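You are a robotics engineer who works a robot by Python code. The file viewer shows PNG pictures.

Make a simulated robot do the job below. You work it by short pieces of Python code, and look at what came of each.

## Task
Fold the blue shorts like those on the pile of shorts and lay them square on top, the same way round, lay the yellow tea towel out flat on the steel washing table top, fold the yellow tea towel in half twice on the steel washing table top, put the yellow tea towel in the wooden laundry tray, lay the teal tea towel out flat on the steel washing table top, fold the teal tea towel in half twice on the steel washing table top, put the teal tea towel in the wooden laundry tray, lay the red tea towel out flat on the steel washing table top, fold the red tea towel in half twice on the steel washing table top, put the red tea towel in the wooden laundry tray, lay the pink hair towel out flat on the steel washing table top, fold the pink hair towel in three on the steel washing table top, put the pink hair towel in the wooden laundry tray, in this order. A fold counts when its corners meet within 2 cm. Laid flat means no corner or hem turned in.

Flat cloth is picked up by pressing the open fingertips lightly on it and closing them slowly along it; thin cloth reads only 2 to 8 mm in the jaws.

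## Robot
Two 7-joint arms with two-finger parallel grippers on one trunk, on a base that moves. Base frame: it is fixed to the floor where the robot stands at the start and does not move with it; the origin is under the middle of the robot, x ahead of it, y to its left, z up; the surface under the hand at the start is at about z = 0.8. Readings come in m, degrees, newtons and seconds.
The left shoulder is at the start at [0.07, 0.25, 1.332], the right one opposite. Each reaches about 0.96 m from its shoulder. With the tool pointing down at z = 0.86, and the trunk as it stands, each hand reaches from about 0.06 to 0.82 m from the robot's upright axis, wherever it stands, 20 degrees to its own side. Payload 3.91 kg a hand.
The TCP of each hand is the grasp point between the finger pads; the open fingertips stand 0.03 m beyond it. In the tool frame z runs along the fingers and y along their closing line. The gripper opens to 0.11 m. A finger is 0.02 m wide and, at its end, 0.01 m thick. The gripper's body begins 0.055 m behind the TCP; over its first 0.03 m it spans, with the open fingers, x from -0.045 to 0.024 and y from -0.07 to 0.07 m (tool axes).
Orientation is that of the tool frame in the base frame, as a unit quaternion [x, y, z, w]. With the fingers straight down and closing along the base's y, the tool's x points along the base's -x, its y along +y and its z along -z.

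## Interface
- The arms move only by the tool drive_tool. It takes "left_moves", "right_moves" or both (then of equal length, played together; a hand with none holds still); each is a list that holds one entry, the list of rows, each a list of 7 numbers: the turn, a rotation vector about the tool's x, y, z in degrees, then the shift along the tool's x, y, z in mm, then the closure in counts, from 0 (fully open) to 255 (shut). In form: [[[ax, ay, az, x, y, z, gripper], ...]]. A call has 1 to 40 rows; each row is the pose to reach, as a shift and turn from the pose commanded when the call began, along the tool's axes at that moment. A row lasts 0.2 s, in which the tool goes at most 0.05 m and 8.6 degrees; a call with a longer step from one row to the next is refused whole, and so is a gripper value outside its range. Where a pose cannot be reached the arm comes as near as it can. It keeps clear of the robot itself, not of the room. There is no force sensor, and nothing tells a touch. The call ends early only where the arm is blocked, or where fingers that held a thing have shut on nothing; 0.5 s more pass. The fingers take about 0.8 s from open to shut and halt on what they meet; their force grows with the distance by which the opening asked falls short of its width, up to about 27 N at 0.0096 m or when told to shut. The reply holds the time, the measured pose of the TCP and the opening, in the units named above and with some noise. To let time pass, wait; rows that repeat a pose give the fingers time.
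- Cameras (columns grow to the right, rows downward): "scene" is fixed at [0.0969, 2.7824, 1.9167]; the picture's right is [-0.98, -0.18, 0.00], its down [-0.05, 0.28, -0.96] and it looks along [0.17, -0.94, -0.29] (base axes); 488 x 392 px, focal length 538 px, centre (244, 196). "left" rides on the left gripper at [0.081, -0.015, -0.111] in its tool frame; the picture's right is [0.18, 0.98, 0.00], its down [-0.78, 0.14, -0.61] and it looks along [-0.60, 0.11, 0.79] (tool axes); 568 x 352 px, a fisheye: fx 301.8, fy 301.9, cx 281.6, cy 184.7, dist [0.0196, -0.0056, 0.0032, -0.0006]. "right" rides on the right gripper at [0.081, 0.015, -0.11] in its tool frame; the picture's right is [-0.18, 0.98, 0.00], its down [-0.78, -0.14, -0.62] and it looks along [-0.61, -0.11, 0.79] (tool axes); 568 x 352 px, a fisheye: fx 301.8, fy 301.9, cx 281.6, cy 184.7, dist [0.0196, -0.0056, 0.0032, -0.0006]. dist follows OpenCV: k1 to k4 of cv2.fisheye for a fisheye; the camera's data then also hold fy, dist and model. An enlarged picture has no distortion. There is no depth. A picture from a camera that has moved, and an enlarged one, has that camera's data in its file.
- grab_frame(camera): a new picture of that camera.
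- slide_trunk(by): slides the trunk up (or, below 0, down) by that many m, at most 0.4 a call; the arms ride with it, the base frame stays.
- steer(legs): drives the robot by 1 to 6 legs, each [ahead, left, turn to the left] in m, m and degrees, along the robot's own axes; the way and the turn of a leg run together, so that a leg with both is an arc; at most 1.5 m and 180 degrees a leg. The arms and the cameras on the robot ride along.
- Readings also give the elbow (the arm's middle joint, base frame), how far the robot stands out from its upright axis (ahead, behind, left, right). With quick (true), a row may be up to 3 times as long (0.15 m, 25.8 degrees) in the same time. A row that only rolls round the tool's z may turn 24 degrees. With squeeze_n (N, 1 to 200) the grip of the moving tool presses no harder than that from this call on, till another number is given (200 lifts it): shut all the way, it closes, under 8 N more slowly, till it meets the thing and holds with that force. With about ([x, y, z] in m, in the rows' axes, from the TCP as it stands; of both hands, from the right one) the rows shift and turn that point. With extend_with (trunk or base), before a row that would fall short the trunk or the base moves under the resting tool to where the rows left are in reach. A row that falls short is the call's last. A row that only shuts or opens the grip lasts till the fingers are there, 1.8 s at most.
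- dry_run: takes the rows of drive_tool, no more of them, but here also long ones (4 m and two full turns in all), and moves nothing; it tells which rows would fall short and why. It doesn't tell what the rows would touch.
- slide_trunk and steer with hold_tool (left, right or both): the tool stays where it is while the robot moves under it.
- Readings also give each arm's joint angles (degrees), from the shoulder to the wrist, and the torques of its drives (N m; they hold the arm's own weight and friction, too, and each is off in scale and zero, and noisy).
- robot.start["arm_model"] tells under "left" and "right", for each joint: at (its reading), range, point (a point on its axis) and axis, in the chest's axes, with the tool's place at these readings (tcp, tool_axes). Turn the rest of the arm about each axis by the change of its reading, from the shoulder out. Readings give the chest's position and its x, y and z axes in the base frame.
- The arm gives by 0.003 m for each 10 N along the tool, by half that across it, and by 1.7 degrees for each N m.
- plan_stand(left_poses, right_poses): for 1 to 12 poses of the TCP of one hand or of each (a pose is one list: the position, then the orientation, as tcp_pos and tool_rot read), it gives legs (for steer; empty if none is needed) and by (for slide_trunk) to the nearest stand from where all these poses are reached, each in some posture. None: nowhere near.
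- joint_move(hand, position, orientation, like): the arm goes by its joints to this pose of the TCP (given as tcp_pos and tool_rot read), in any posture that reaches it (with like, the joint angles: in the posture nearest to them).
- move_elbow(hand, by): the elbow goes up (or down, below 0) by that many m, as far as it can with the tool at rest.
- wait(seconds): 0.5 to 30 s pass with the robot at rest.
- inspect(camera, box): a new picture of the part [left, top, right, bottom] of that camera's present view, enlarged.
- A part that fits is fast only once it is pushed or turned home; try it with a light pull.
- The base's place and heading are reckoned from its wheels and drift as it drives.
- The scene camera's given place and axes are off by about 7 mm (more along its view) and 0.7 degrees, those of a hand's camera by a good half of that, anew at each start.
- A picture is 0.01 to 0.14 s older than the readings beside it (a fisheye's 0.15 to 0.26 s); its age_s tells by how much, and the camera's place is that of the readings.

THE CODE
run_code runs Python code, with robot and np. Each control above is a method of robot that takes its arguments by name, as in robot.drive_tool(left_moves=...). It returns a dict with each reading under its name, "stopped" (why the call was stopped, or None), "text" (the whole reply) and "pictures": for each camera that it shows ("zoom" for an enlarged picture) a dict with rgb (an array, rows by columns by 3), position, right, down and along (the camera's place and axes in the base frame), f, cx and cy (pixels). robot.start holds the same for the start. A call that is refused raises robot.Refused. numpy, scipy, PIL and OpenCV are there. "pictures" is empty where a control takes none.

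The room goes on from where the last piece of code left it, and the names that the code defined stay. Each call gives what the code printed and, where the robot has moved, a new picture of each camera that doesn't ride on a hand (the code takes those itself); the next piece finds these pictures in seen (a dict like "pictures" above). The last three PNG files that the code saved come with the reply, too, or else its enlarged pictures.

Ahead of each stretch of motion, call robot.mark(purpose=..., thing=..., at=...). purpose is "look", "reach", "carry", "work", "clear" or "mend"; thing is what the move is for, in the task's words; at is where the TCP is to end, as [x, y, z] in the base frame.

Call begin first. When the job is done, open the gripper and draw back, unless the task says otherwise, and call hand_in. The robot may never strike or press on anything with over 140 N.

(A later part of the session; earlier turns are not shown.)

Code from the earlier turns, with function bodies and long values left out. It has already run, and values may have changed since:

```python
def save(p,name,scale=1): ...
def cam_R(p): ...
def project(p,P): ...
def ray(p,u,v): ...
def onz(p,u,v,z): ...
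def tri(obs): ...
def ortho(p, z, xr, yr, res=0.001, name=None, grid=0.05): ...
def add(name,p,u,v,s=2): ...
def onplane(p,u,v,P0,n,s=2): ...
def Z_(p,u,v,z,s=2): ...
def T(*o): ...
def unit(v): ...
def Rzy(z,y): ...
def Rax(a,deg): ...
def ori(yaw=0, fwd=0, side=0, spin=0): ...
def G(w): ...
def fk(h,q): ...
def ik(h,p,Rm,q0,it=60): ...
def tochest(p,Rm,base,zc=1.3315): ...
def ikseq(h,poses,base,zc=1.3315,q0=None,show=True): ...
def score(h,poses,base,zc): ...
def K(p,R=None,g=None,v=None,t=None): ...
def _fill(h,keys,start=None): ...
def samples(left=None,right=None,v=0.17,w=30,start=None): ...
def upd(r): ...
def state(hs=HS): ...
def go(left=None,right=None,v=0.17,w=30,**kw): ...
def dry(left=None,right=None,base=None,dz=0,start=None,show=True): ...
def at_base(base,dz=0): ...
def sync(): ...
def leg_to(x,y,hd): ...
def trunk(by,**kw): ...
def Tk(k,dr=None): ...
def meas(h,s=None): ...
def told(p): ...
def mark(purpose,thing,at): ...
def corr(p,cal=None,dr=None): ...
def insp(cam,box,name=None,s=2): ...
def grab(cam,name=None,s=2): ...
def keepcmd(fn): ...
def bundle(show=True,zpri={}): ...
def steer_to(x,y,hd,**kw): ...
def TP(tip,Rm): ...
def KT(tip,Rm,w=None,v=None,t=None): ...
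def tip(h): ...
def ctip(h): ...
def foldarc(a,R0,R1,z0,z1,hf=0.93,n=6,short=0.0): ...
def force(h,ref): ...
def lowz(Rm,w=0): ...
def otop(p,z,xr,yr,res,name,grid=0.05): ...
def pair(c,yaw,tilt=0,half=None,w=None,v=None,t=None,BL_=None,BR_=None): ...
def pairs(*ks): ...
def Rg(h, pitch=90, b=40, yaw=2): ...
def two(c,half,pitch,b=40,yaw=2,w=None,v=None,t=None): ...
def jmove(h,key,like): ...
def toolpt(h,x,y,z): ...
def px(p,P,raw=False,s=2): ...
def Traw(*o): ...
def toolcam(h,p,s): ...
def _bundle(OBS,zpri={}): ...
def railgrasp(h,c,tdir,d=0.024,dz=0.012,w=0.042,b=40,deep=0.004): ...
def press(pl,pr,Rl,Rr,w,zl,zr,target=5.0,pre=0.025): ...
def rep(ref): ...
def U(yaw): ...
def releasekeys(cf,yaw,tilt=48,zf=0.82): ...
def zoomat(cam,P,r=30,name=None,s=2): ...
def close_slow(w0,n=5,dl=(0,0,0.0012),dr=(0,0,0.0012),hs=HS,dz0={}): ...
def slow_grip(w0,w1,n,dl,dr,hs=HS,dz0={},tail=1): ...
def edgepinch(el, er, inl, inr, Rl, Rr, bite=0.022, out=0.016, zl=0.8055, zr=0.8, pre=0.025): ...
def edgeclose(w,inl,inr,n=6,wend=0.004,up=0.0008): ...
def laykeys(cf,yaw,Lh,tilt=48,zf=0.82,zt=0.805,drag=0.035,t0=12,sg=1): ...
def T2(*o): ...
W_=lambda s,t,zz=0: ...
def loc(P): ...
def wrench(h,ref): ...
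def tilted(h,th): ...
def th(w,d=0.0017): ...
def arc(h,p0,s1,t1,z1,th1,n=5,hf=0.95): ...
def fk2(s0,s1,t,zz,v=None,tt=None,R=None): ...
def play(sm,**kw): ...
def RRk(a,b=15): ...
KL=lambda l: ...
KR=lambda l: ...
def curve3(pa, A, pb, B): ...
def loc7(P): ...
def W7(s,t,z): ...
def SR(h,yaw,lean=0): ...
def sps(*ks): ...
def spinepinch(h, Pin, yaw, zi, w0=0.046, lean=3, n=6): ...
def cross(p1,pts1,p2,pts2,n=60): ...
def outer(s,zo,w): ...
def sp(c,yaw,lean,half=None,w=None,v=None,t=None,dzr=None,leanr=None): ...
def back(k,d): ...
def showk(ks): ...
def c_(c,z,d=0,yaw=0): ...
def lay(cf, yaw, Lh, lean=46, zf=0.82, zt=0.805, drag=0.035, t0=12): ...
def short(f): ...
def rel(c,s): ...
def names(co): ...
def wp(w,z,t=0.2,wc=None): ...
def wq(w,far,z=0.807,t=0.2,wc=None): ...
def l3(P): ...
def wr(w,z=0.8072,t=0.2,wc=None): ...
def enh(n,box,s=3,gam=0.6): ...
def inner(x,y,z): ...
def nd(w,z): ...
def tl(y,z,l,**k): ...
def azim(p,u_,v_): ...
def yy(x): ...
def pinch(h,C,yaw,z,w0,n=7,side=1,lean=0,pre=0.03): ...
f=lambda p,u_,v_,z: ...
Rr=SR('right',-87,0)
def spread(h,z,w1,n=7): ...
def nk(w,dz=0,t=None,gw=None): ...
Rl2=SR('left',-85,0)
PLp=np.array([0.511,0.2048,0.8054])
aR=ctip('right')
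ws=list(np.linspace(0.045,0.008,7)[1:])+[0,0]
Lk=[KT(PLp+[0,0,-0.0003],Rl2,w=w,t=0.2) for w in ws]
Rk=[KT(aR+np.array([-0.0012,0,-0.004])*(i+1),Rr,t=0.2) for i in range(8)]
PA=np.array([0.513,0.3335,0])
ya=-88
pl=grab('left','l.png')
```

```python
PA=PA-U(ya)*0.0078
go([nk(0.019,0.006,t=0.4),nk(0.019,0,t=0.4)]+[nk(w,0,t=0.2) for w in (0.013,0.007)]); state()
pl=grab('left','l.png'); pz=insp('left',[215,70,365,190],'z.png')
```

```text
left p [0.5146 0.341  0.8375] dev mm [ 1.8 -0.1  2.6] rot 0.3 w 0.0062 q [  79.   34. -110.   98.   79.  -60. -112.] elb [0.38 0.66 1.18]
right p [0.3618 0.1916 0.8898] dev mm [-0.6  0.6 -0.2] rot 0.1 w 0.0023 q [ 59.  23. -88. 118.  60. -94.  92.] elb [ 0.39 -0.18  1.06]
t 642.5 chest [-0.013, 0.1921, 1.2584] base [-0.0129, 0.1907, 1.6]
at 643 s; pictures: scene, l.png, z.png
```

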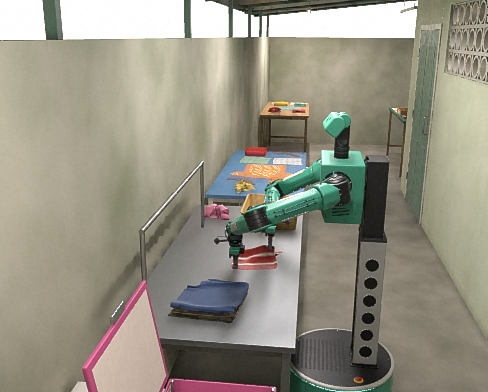

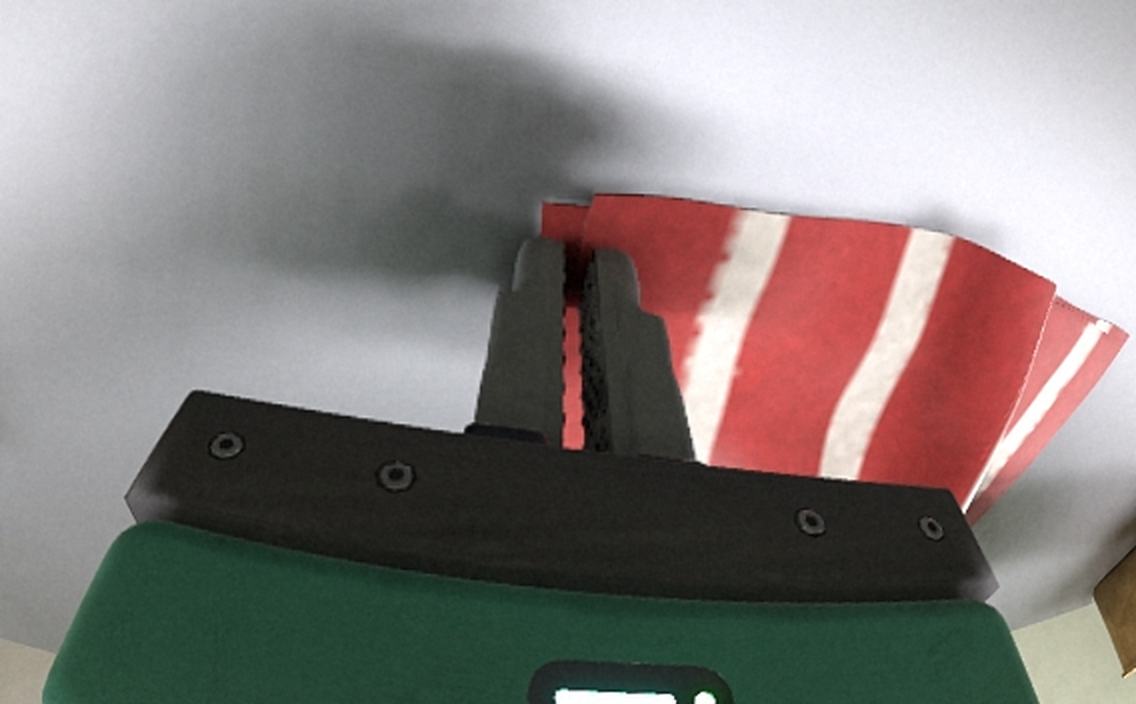

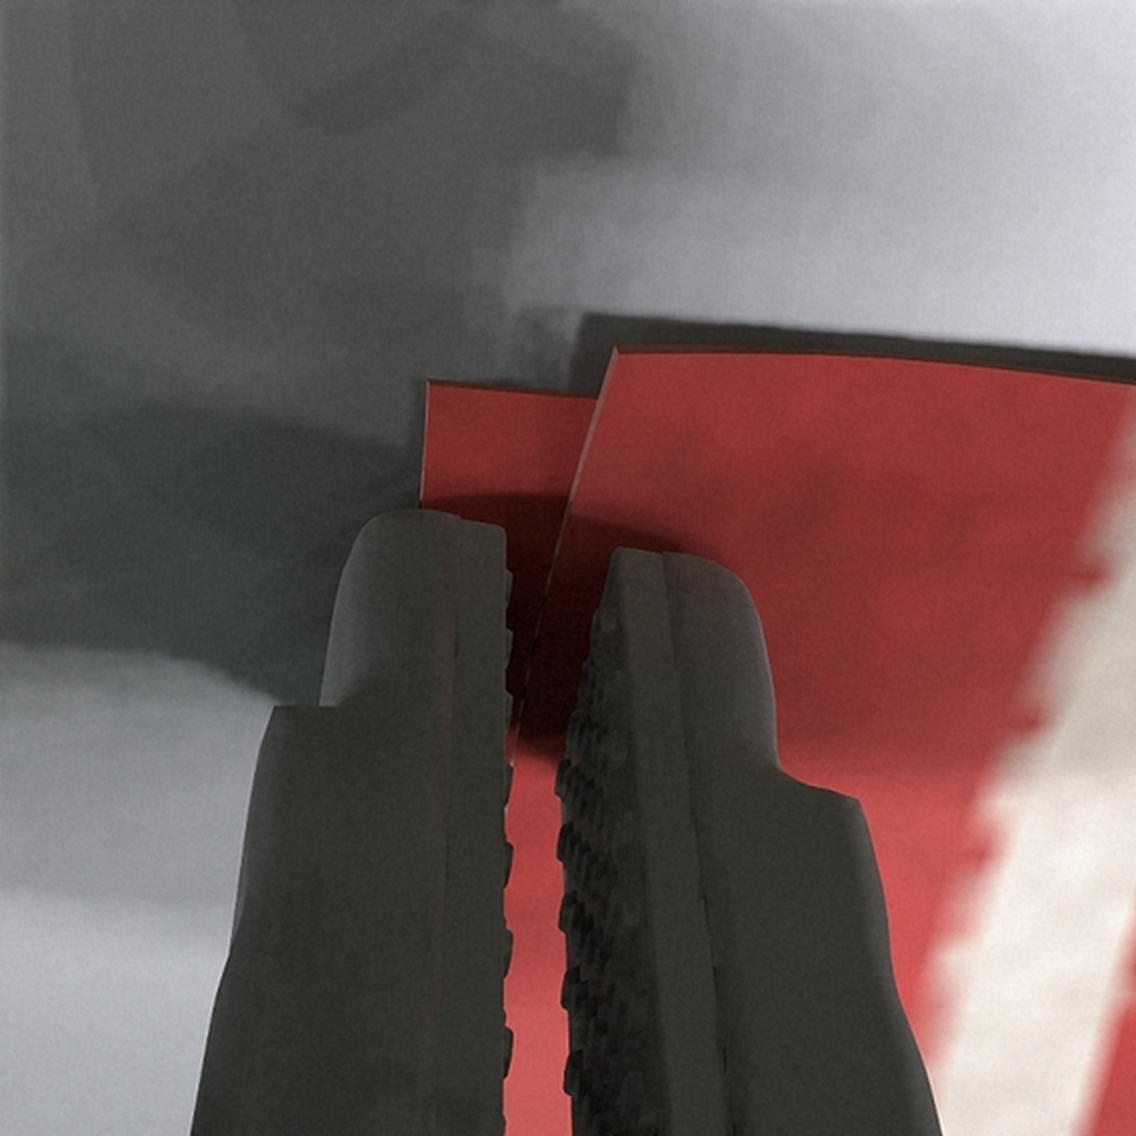

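```python
mark('reach','red tea towel',[0.513,0.21,0.836])
go([nk(0.007,0.012,t=0.4),KT([0.513,0.325,0.85],SR('left',-88,3),w=0.018),KT([0.513,0.26,0.872],SR('left',-86,0),w=0.03),KT([0.513,0.21,0.866],Rl2,w=0.036)],v=0.13); state()
pl=grab('left','l.png'); pz=insp('left',[220,25,390,145],'z.png')
otop(pl,0.8085,(0.4,0.62),(0.0,0.40),0.0004,'o.png',0.02)
```

```text
left p [0.5144 0.2106 0.8953] dev mm [ 1.4  0.6 -0.7] rot 0.3 w 0.0359 q [  84.   15. -108.   93.   83.  -71.  -98.] elb [0.43 0.54 1.21]
right p [0.3621 0.1914 0.8898] dev mm [-0.3  0.4 -0.2] rot 0.1 w 0.0023 q [ 59.  23. -88. 118.  60. -94.  92.] elb [ 0.39 -0.18  1.06]
t 645.3 chest [-0.0122, 0.1915, 1.2585] base [-0.0129, 0.1907, 1.6]
at 645 s; pictures: scene, l.png, z.png, o.png
```

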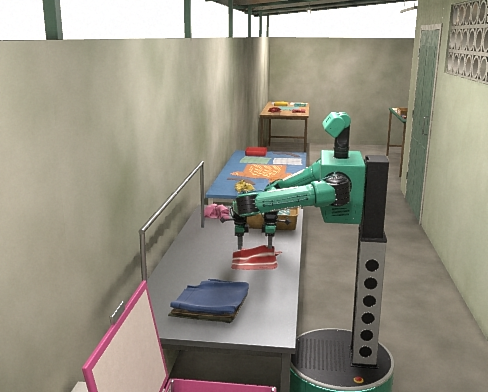

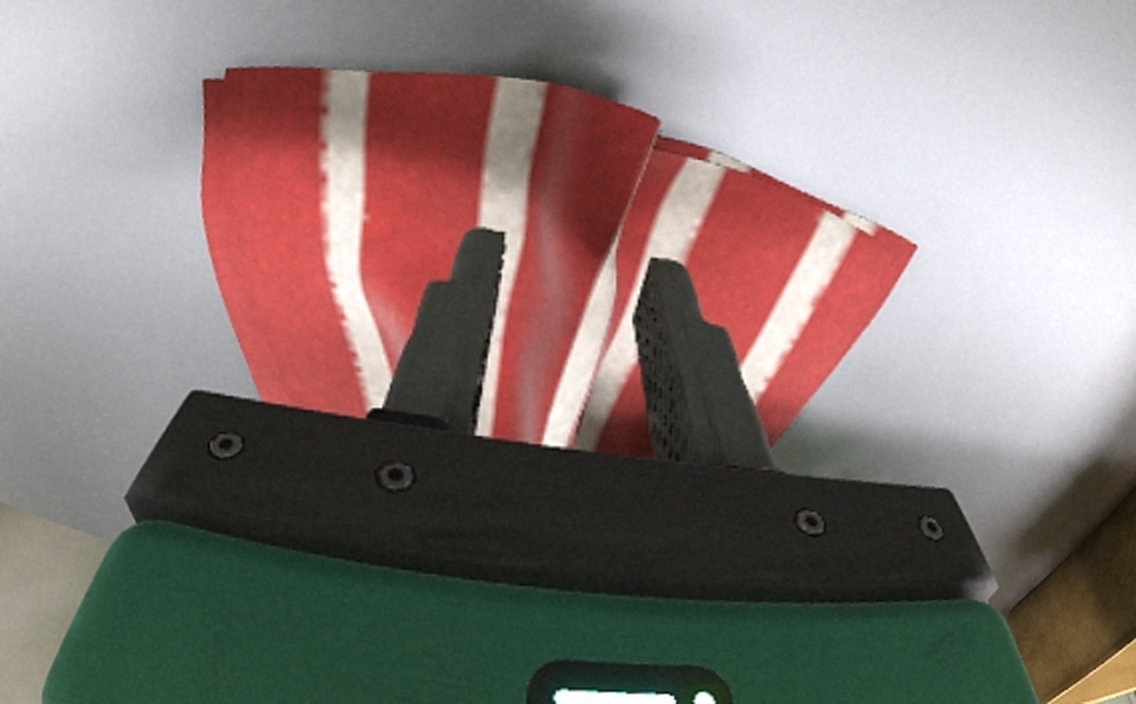

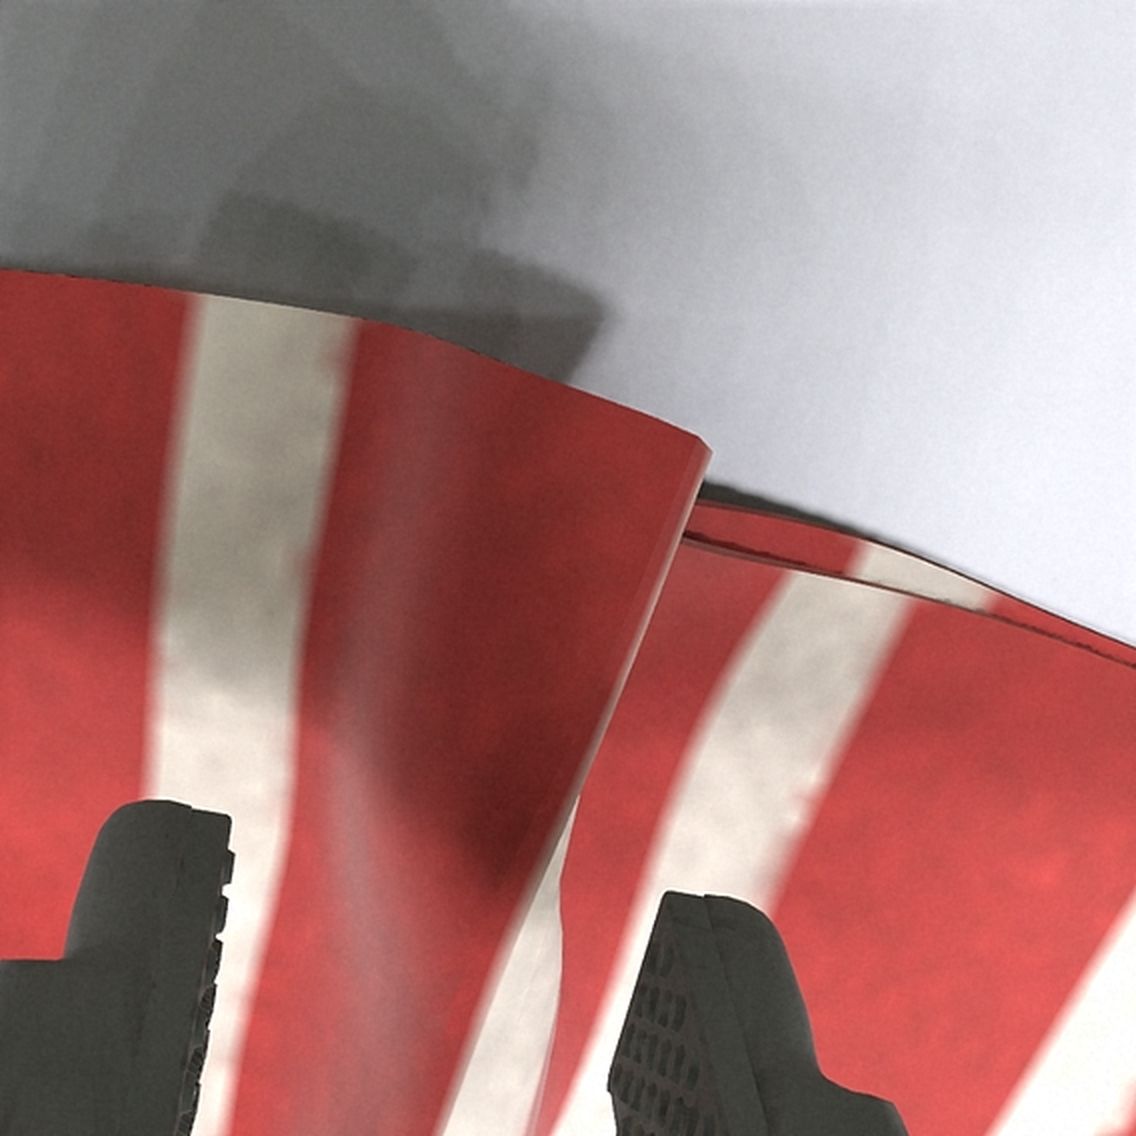

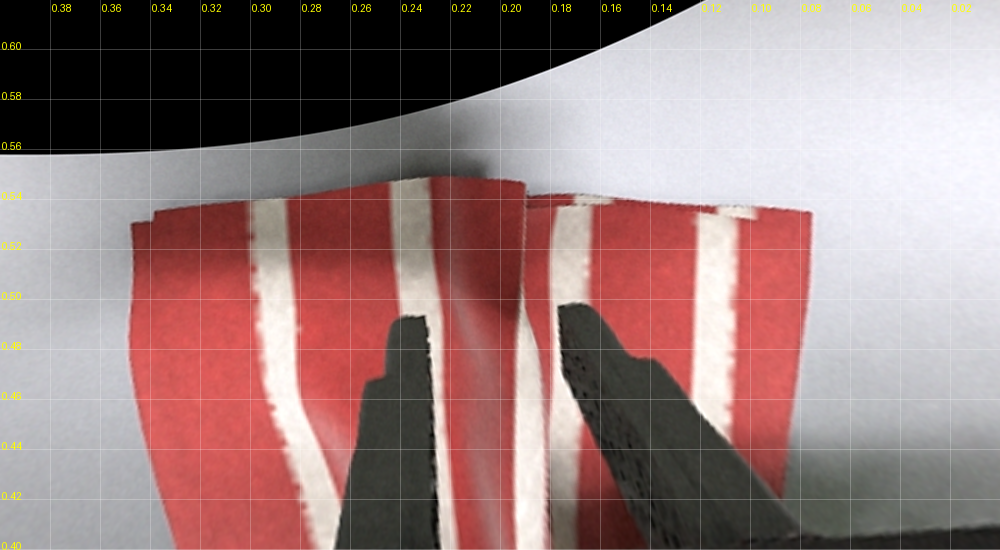

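```python
PLp=np.array([0.515,0.2075,0.8054])
aR=ctip('right')
go([KT(PLp+[0,-0.007,0.045],Rl2,w=0.035,t=0.4),KT(PLp+[0,-0.006,0.022],Rl2,w=0.035,t=0.4),KT(PLp+[0,0,0.009],Rl2,w=0.035,t=0.4),KT(PLp,Rl2,w=0.035,t=0.4)])
pl=grab('left','l0.png')
ws=list(np.linspace(0.035,0.008,6)[1:])+[0,0]
Lk=[KT(PLp+[0,0,-0.0003],Rl2,w=w,t=0.2) for w in ws]
Rk=[KT(aR+np.array([-0.0006,0,-0.004])*(i+1),Rr,t=0.2) for i in range(7)]
go(Lk,Rk); state()
pl=grab('left','l.png'); pr=grab('right','r.png')
otop(pl,0.8085,(0.4,0.62),(0.0,0.40),0.0004,'o.png',0.02)
```

```text
left p [0.5168 0.2085 0.8378] dev mm [1.8 1.  2.7] rot 0.5 w 0.0039 q [  79.   14. -110.   88.   79.  -67.  -98.] elb [0.43 0.53 1.18]
right p [0.3579 0.1915 0.8621] dev mm [-0.3  0.5  0.1] rot 0.1 w 0.0023 q [ 57.  23. -90. 116.  57. -92.  92.] elb [ 0.38 -0.18  1.05]
t 649.1 chest [-0.0127, 0.1917, 1.2588] base [-0.0129, 0.1908, 1.6]
at 650 s; pictures: scene, l.png, r.png, o.png
```

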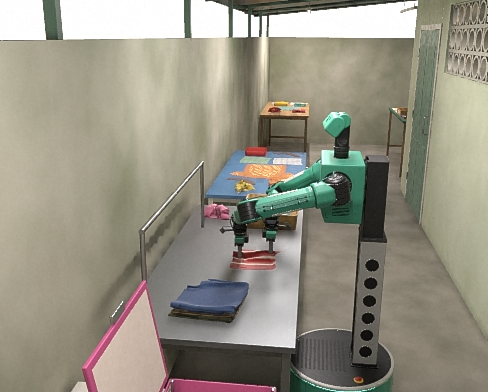

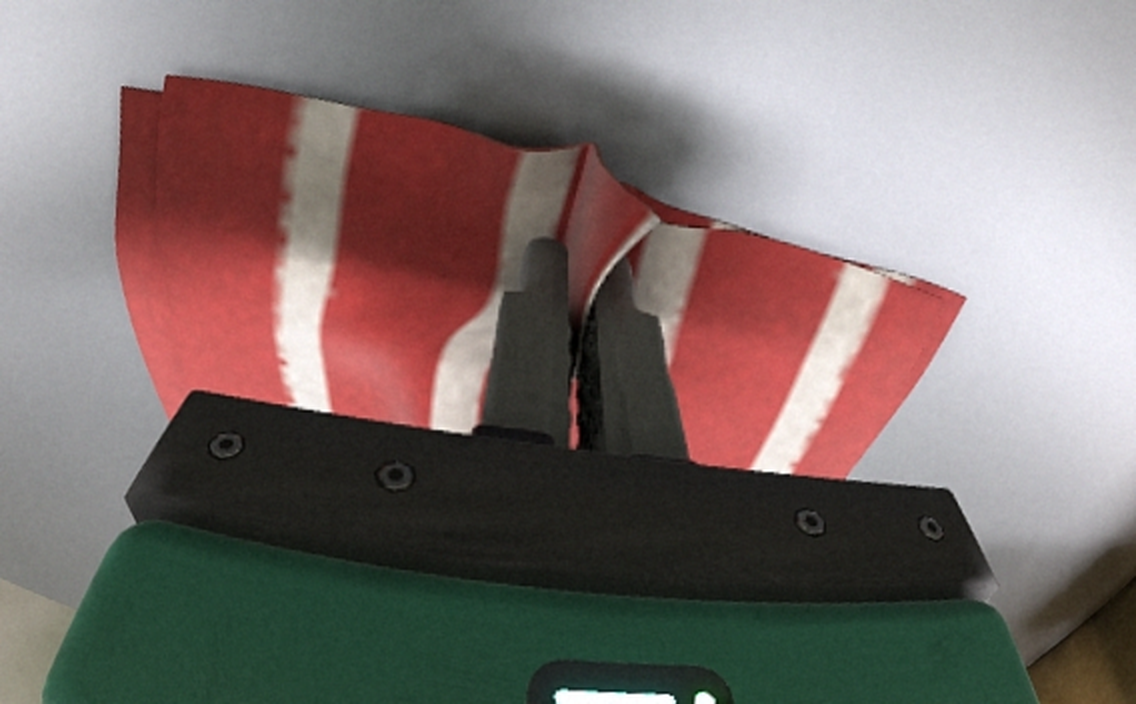

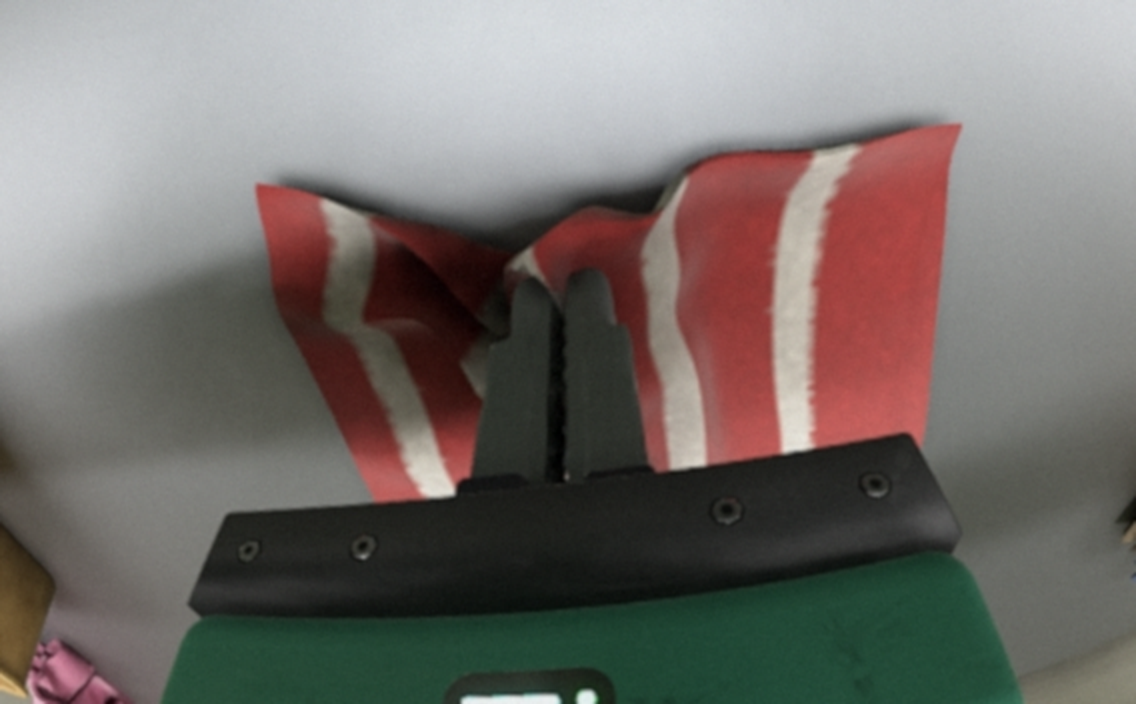

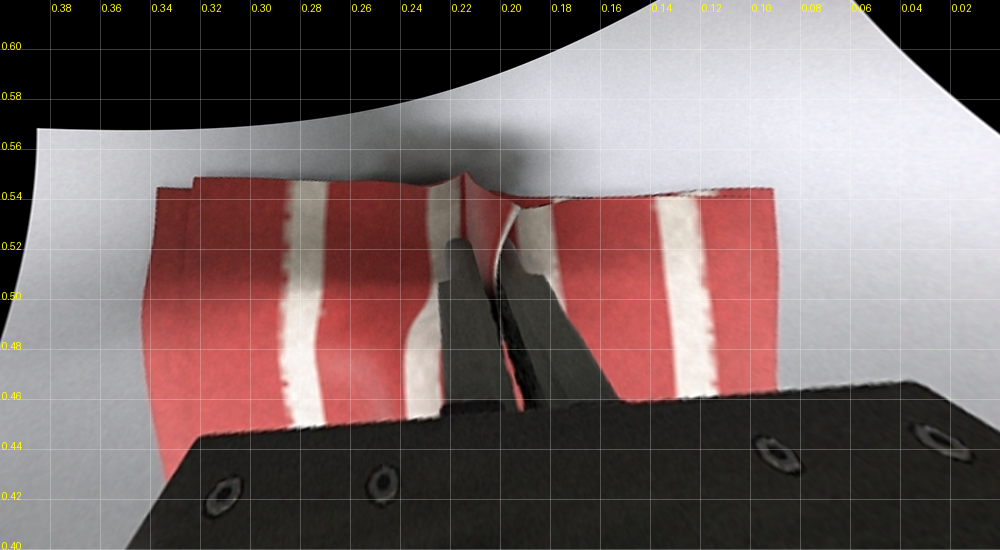

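```python
HF=0.0815; YW=-87
def t2(y,z,l,oy=0.0,oz=0.02,x=0.436,**k):
    a,b=sp([x-(y-0.2)*0.05,y,z],YW,l,**k); b['p']=b['p']+np.array([0,oy,oz]); return a,b
up=[t2(0.198,0.835,0,oy=-0.004,oz=0.022,v=0.08),t2(0.17,0.905,12,oy=0),t2(0.10,0.958,32),t2(0.05,0.962,44)]
dn=[t2(0.045,0.944,45),t2(0.06,0.932,45),t2(0.09,0.922,46),t2(0.125,0.905,46,oy=0.004,oz=0.016),t2(0.165,0.868,46,oy=0.01,oz=0.01),t2(0.195,0.835,46,oy=0.016,oz=0.004),t2(0.212,0.8195,46,oy=0.02,oz=0)]
r=dry(*sps(*(up+dn)))
if 'every row' in r['text']:
    mark('work','red tea towel',[0.517,0.23,0.84])
    go(*sps(*up)); state()
    pl=grab('left','l.png'); pr=grab('right','r.png'); ps=insp('scene',[215,205,285,275],'s.png')
```

```text
18 rows: every row is in reach
left p [0.5257 0.0763 0.9828] dev mm [ 1.9  1.2 -0.8] rot 0.1 w 0.0039 q [  75.   17.  -91.   94.   87.  -43. -108.] elb [0.42 0.55 1.16]
right p [0.3605 0.0671 0.9966] dev mm [-0.5  0.5 -1. ] rot 0.2 w 0.0023 q [  97.   14. -117.  122.   94. -107.  106.] elb [ 0.45 -0.13  1.3 ]
t 652.7 chest [-0.0122, 0.1917, 1.2581] base [-0.0129, 0.1907, 1.6]
at 654 s; pictures: scene, l.png, r.png, s.png
```

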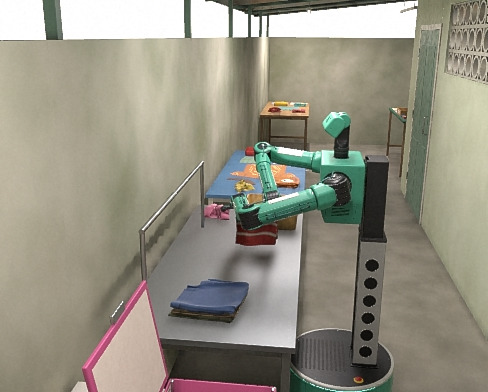

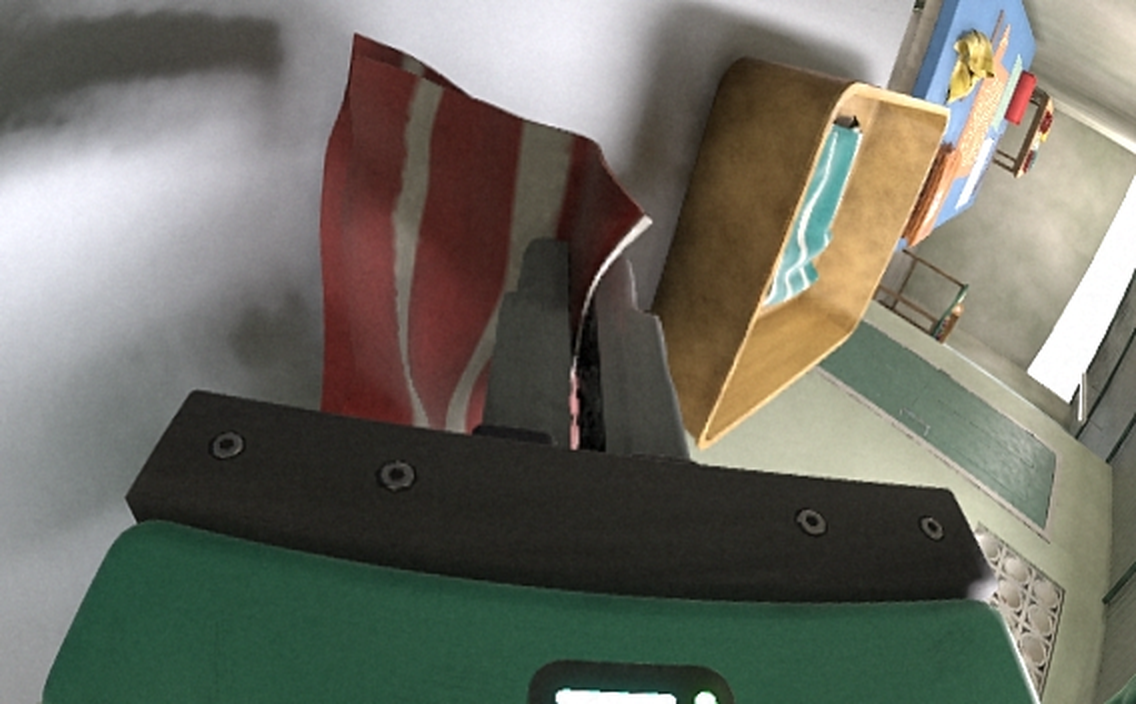

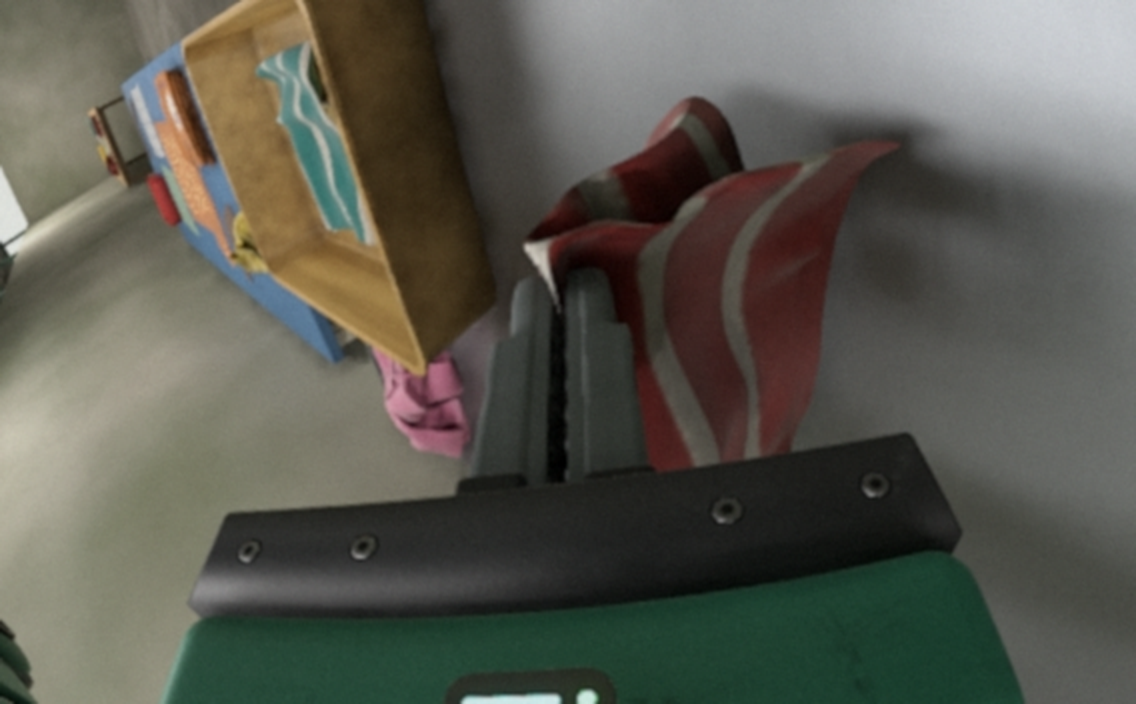

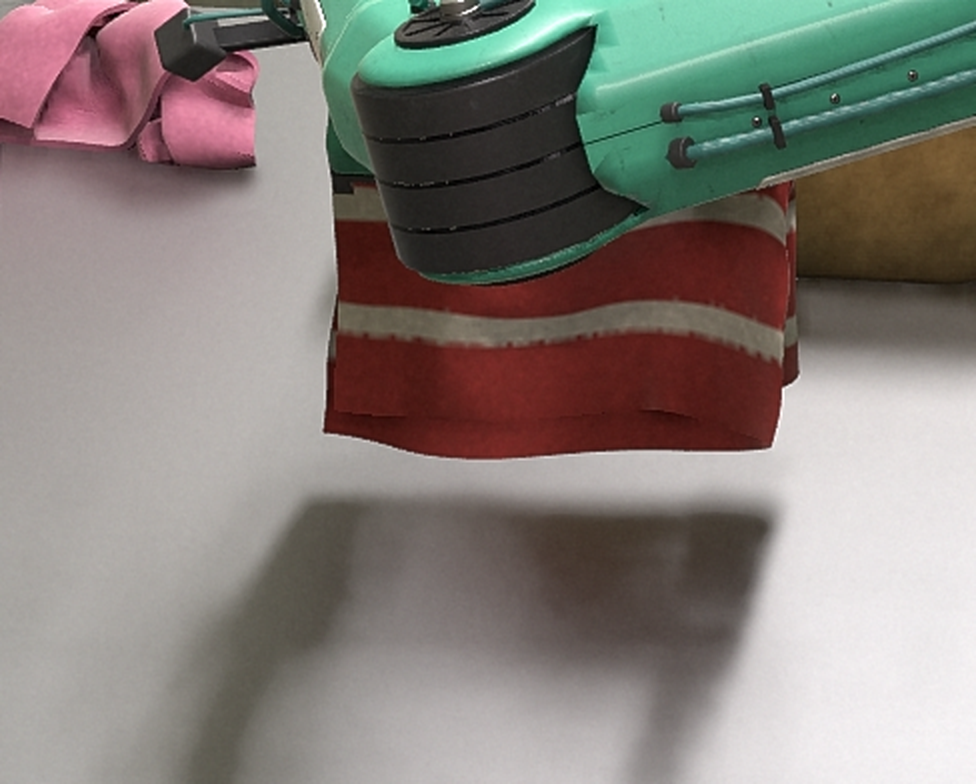

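```python
print('I+ hem',T((pl,356,34),(ps,324,432)),'O+ hem',T((pl,353,55),(ps,333,411)))
print('closed +y',T((pr,900,146),(ps,772,447)),'closed -y',T((pr,742,170),(ps,799,378)))
pz=insp('left',[150,5,270,95],'z.png'); ps2=insp('scene',[230,222,250,250],'s.png')
print(ctip('left'),ctip('right'))
```

```text
I+ hem (array([0.5723, 0.0554, 0.8229]), [0.0076, 0.0076]) O+ hem (array([0.5663, 0.0634, 0.8378]), [0.0077, 0.0077])
closed +y (array([0.351 , 0.0964, 0.8409]), [0.0038, 0.0038]) closed -y (array([0.3549, 0.041 , 0.8612]), [0.0088, 0.0088])
[0.5249 0.0543 0.962 ] [0.3621 0.0457 0.976 ]
at 654 s; pictures: z.png, s.png
```

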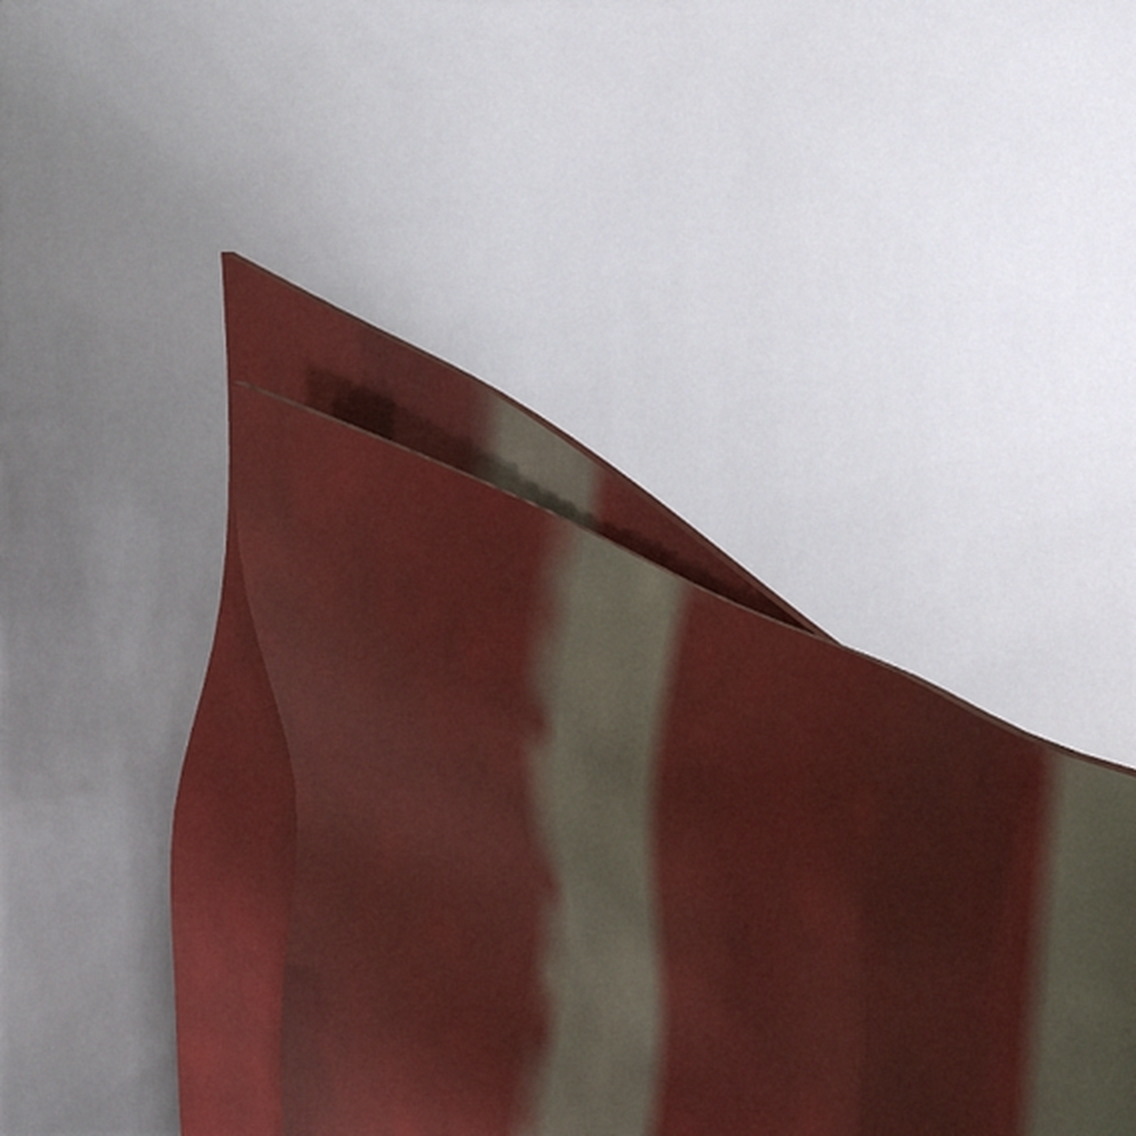

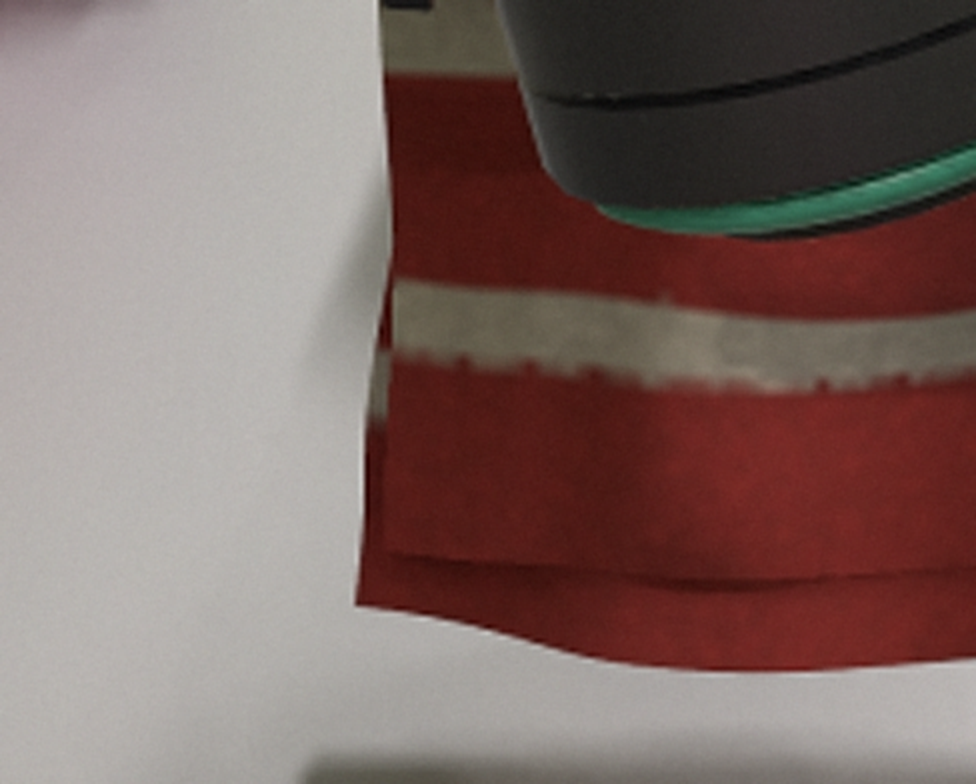

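```python
d1=[t2(0.052,0.944,45,oz=0.015,v=0.07),t2(0.072,0.934,45,oz=0.012,v=0.08),t2(0.102,0.924,46,oz=0.012,v=0.09),t2(0.135,0.912,46,oy=0.004,oz=0.012,v=0.09)]
go(*sps(*d1)); state()
pl=grab('left','l.png'); pr=grab('right','r.png'); ps=insp('scene',[215,215,285,275],'s.png')
```

```text
left p [0.521  0.1621 0.9328] dev mm [ 1.5  1.3 -0. ] rot 0.2 w 0.0039 q [  69.   29.  -91.   98.   90.  -39. -119.] elb [0.38 0.63 1.13]
right p [0.3565 0.1572 0.9384] dev mm [-0.2  0.9 -0.4] rot 0.2 w 0.0023 q [  94.   -3. -123.  107.   98. -101.  107.] elb [ 0.46 -0.01  1.27]
t 657.1 chest [-0.0122, 0.1927, 1.2561] base [-0.0129, 0.1908, 1.6]
at 657 s; pictures: scene, l.png, r.png, s.png
```

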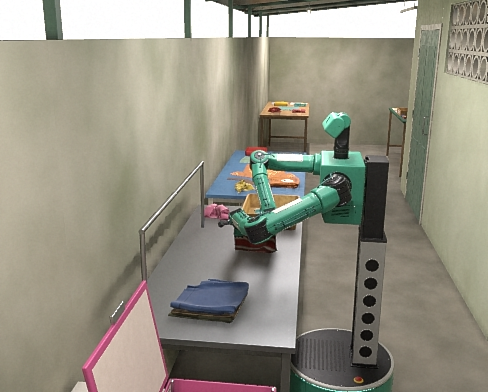

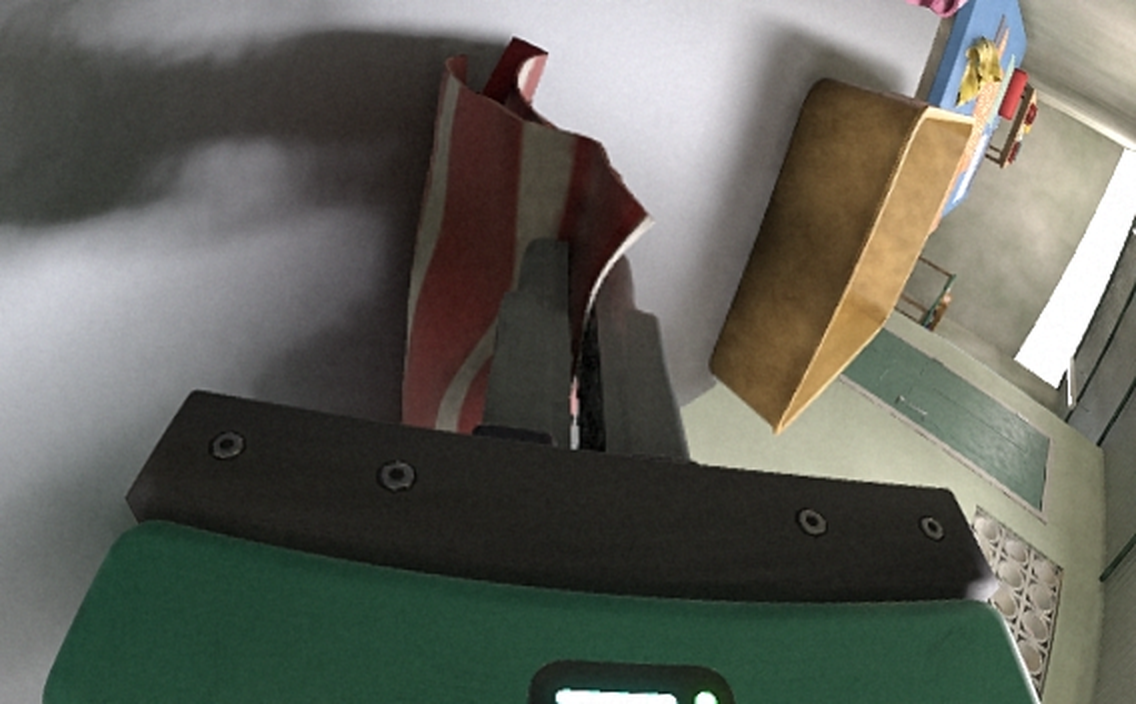

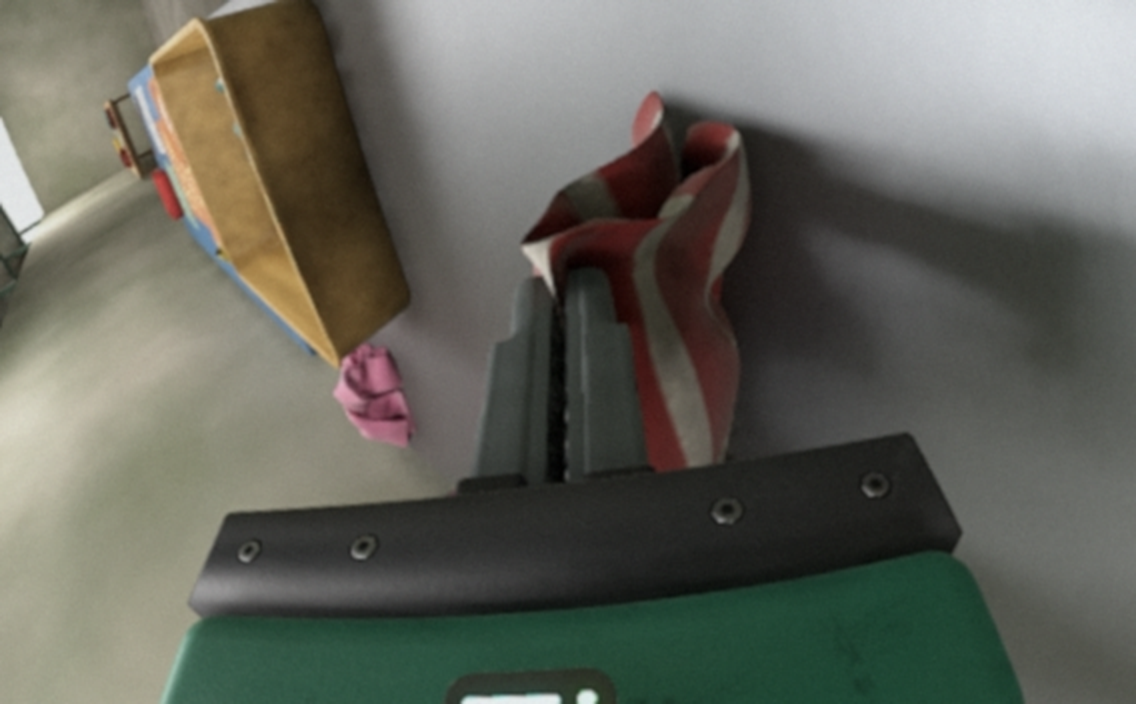

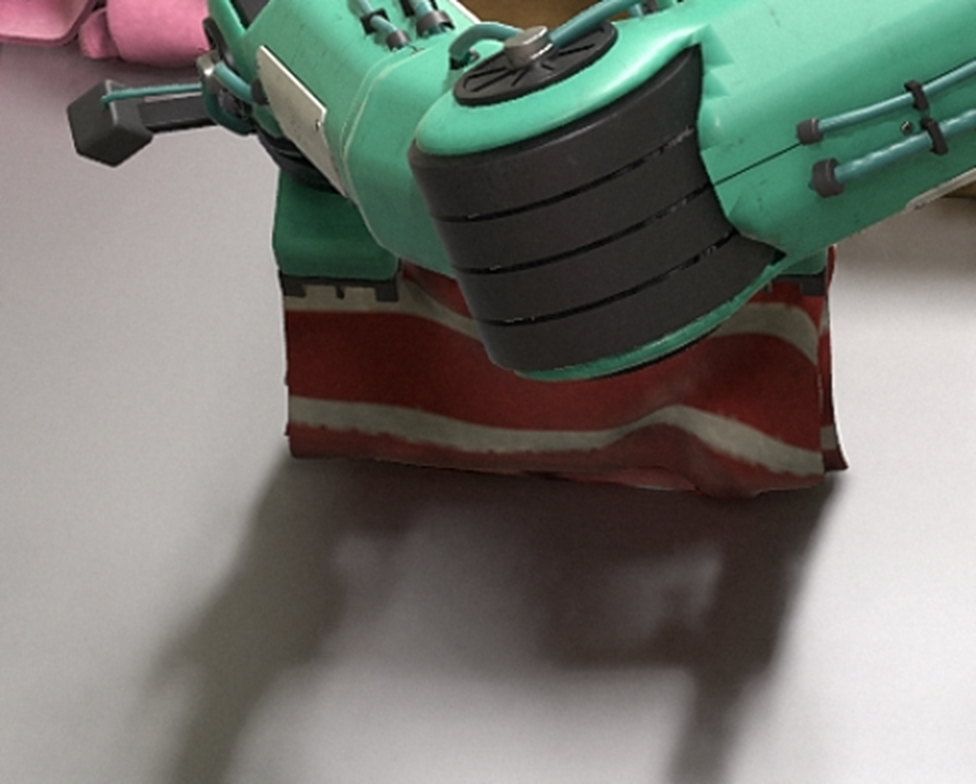

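```python
pz=insp('left',[205,5,295,85],'z.png'); pz2=insp('right',[295,35,395,165],'z2.png'); ps=insp('scene',[232,236,280,258],'s.png')
```

```text
at 657 s; pictures: z.png, z2.png, s.png
```

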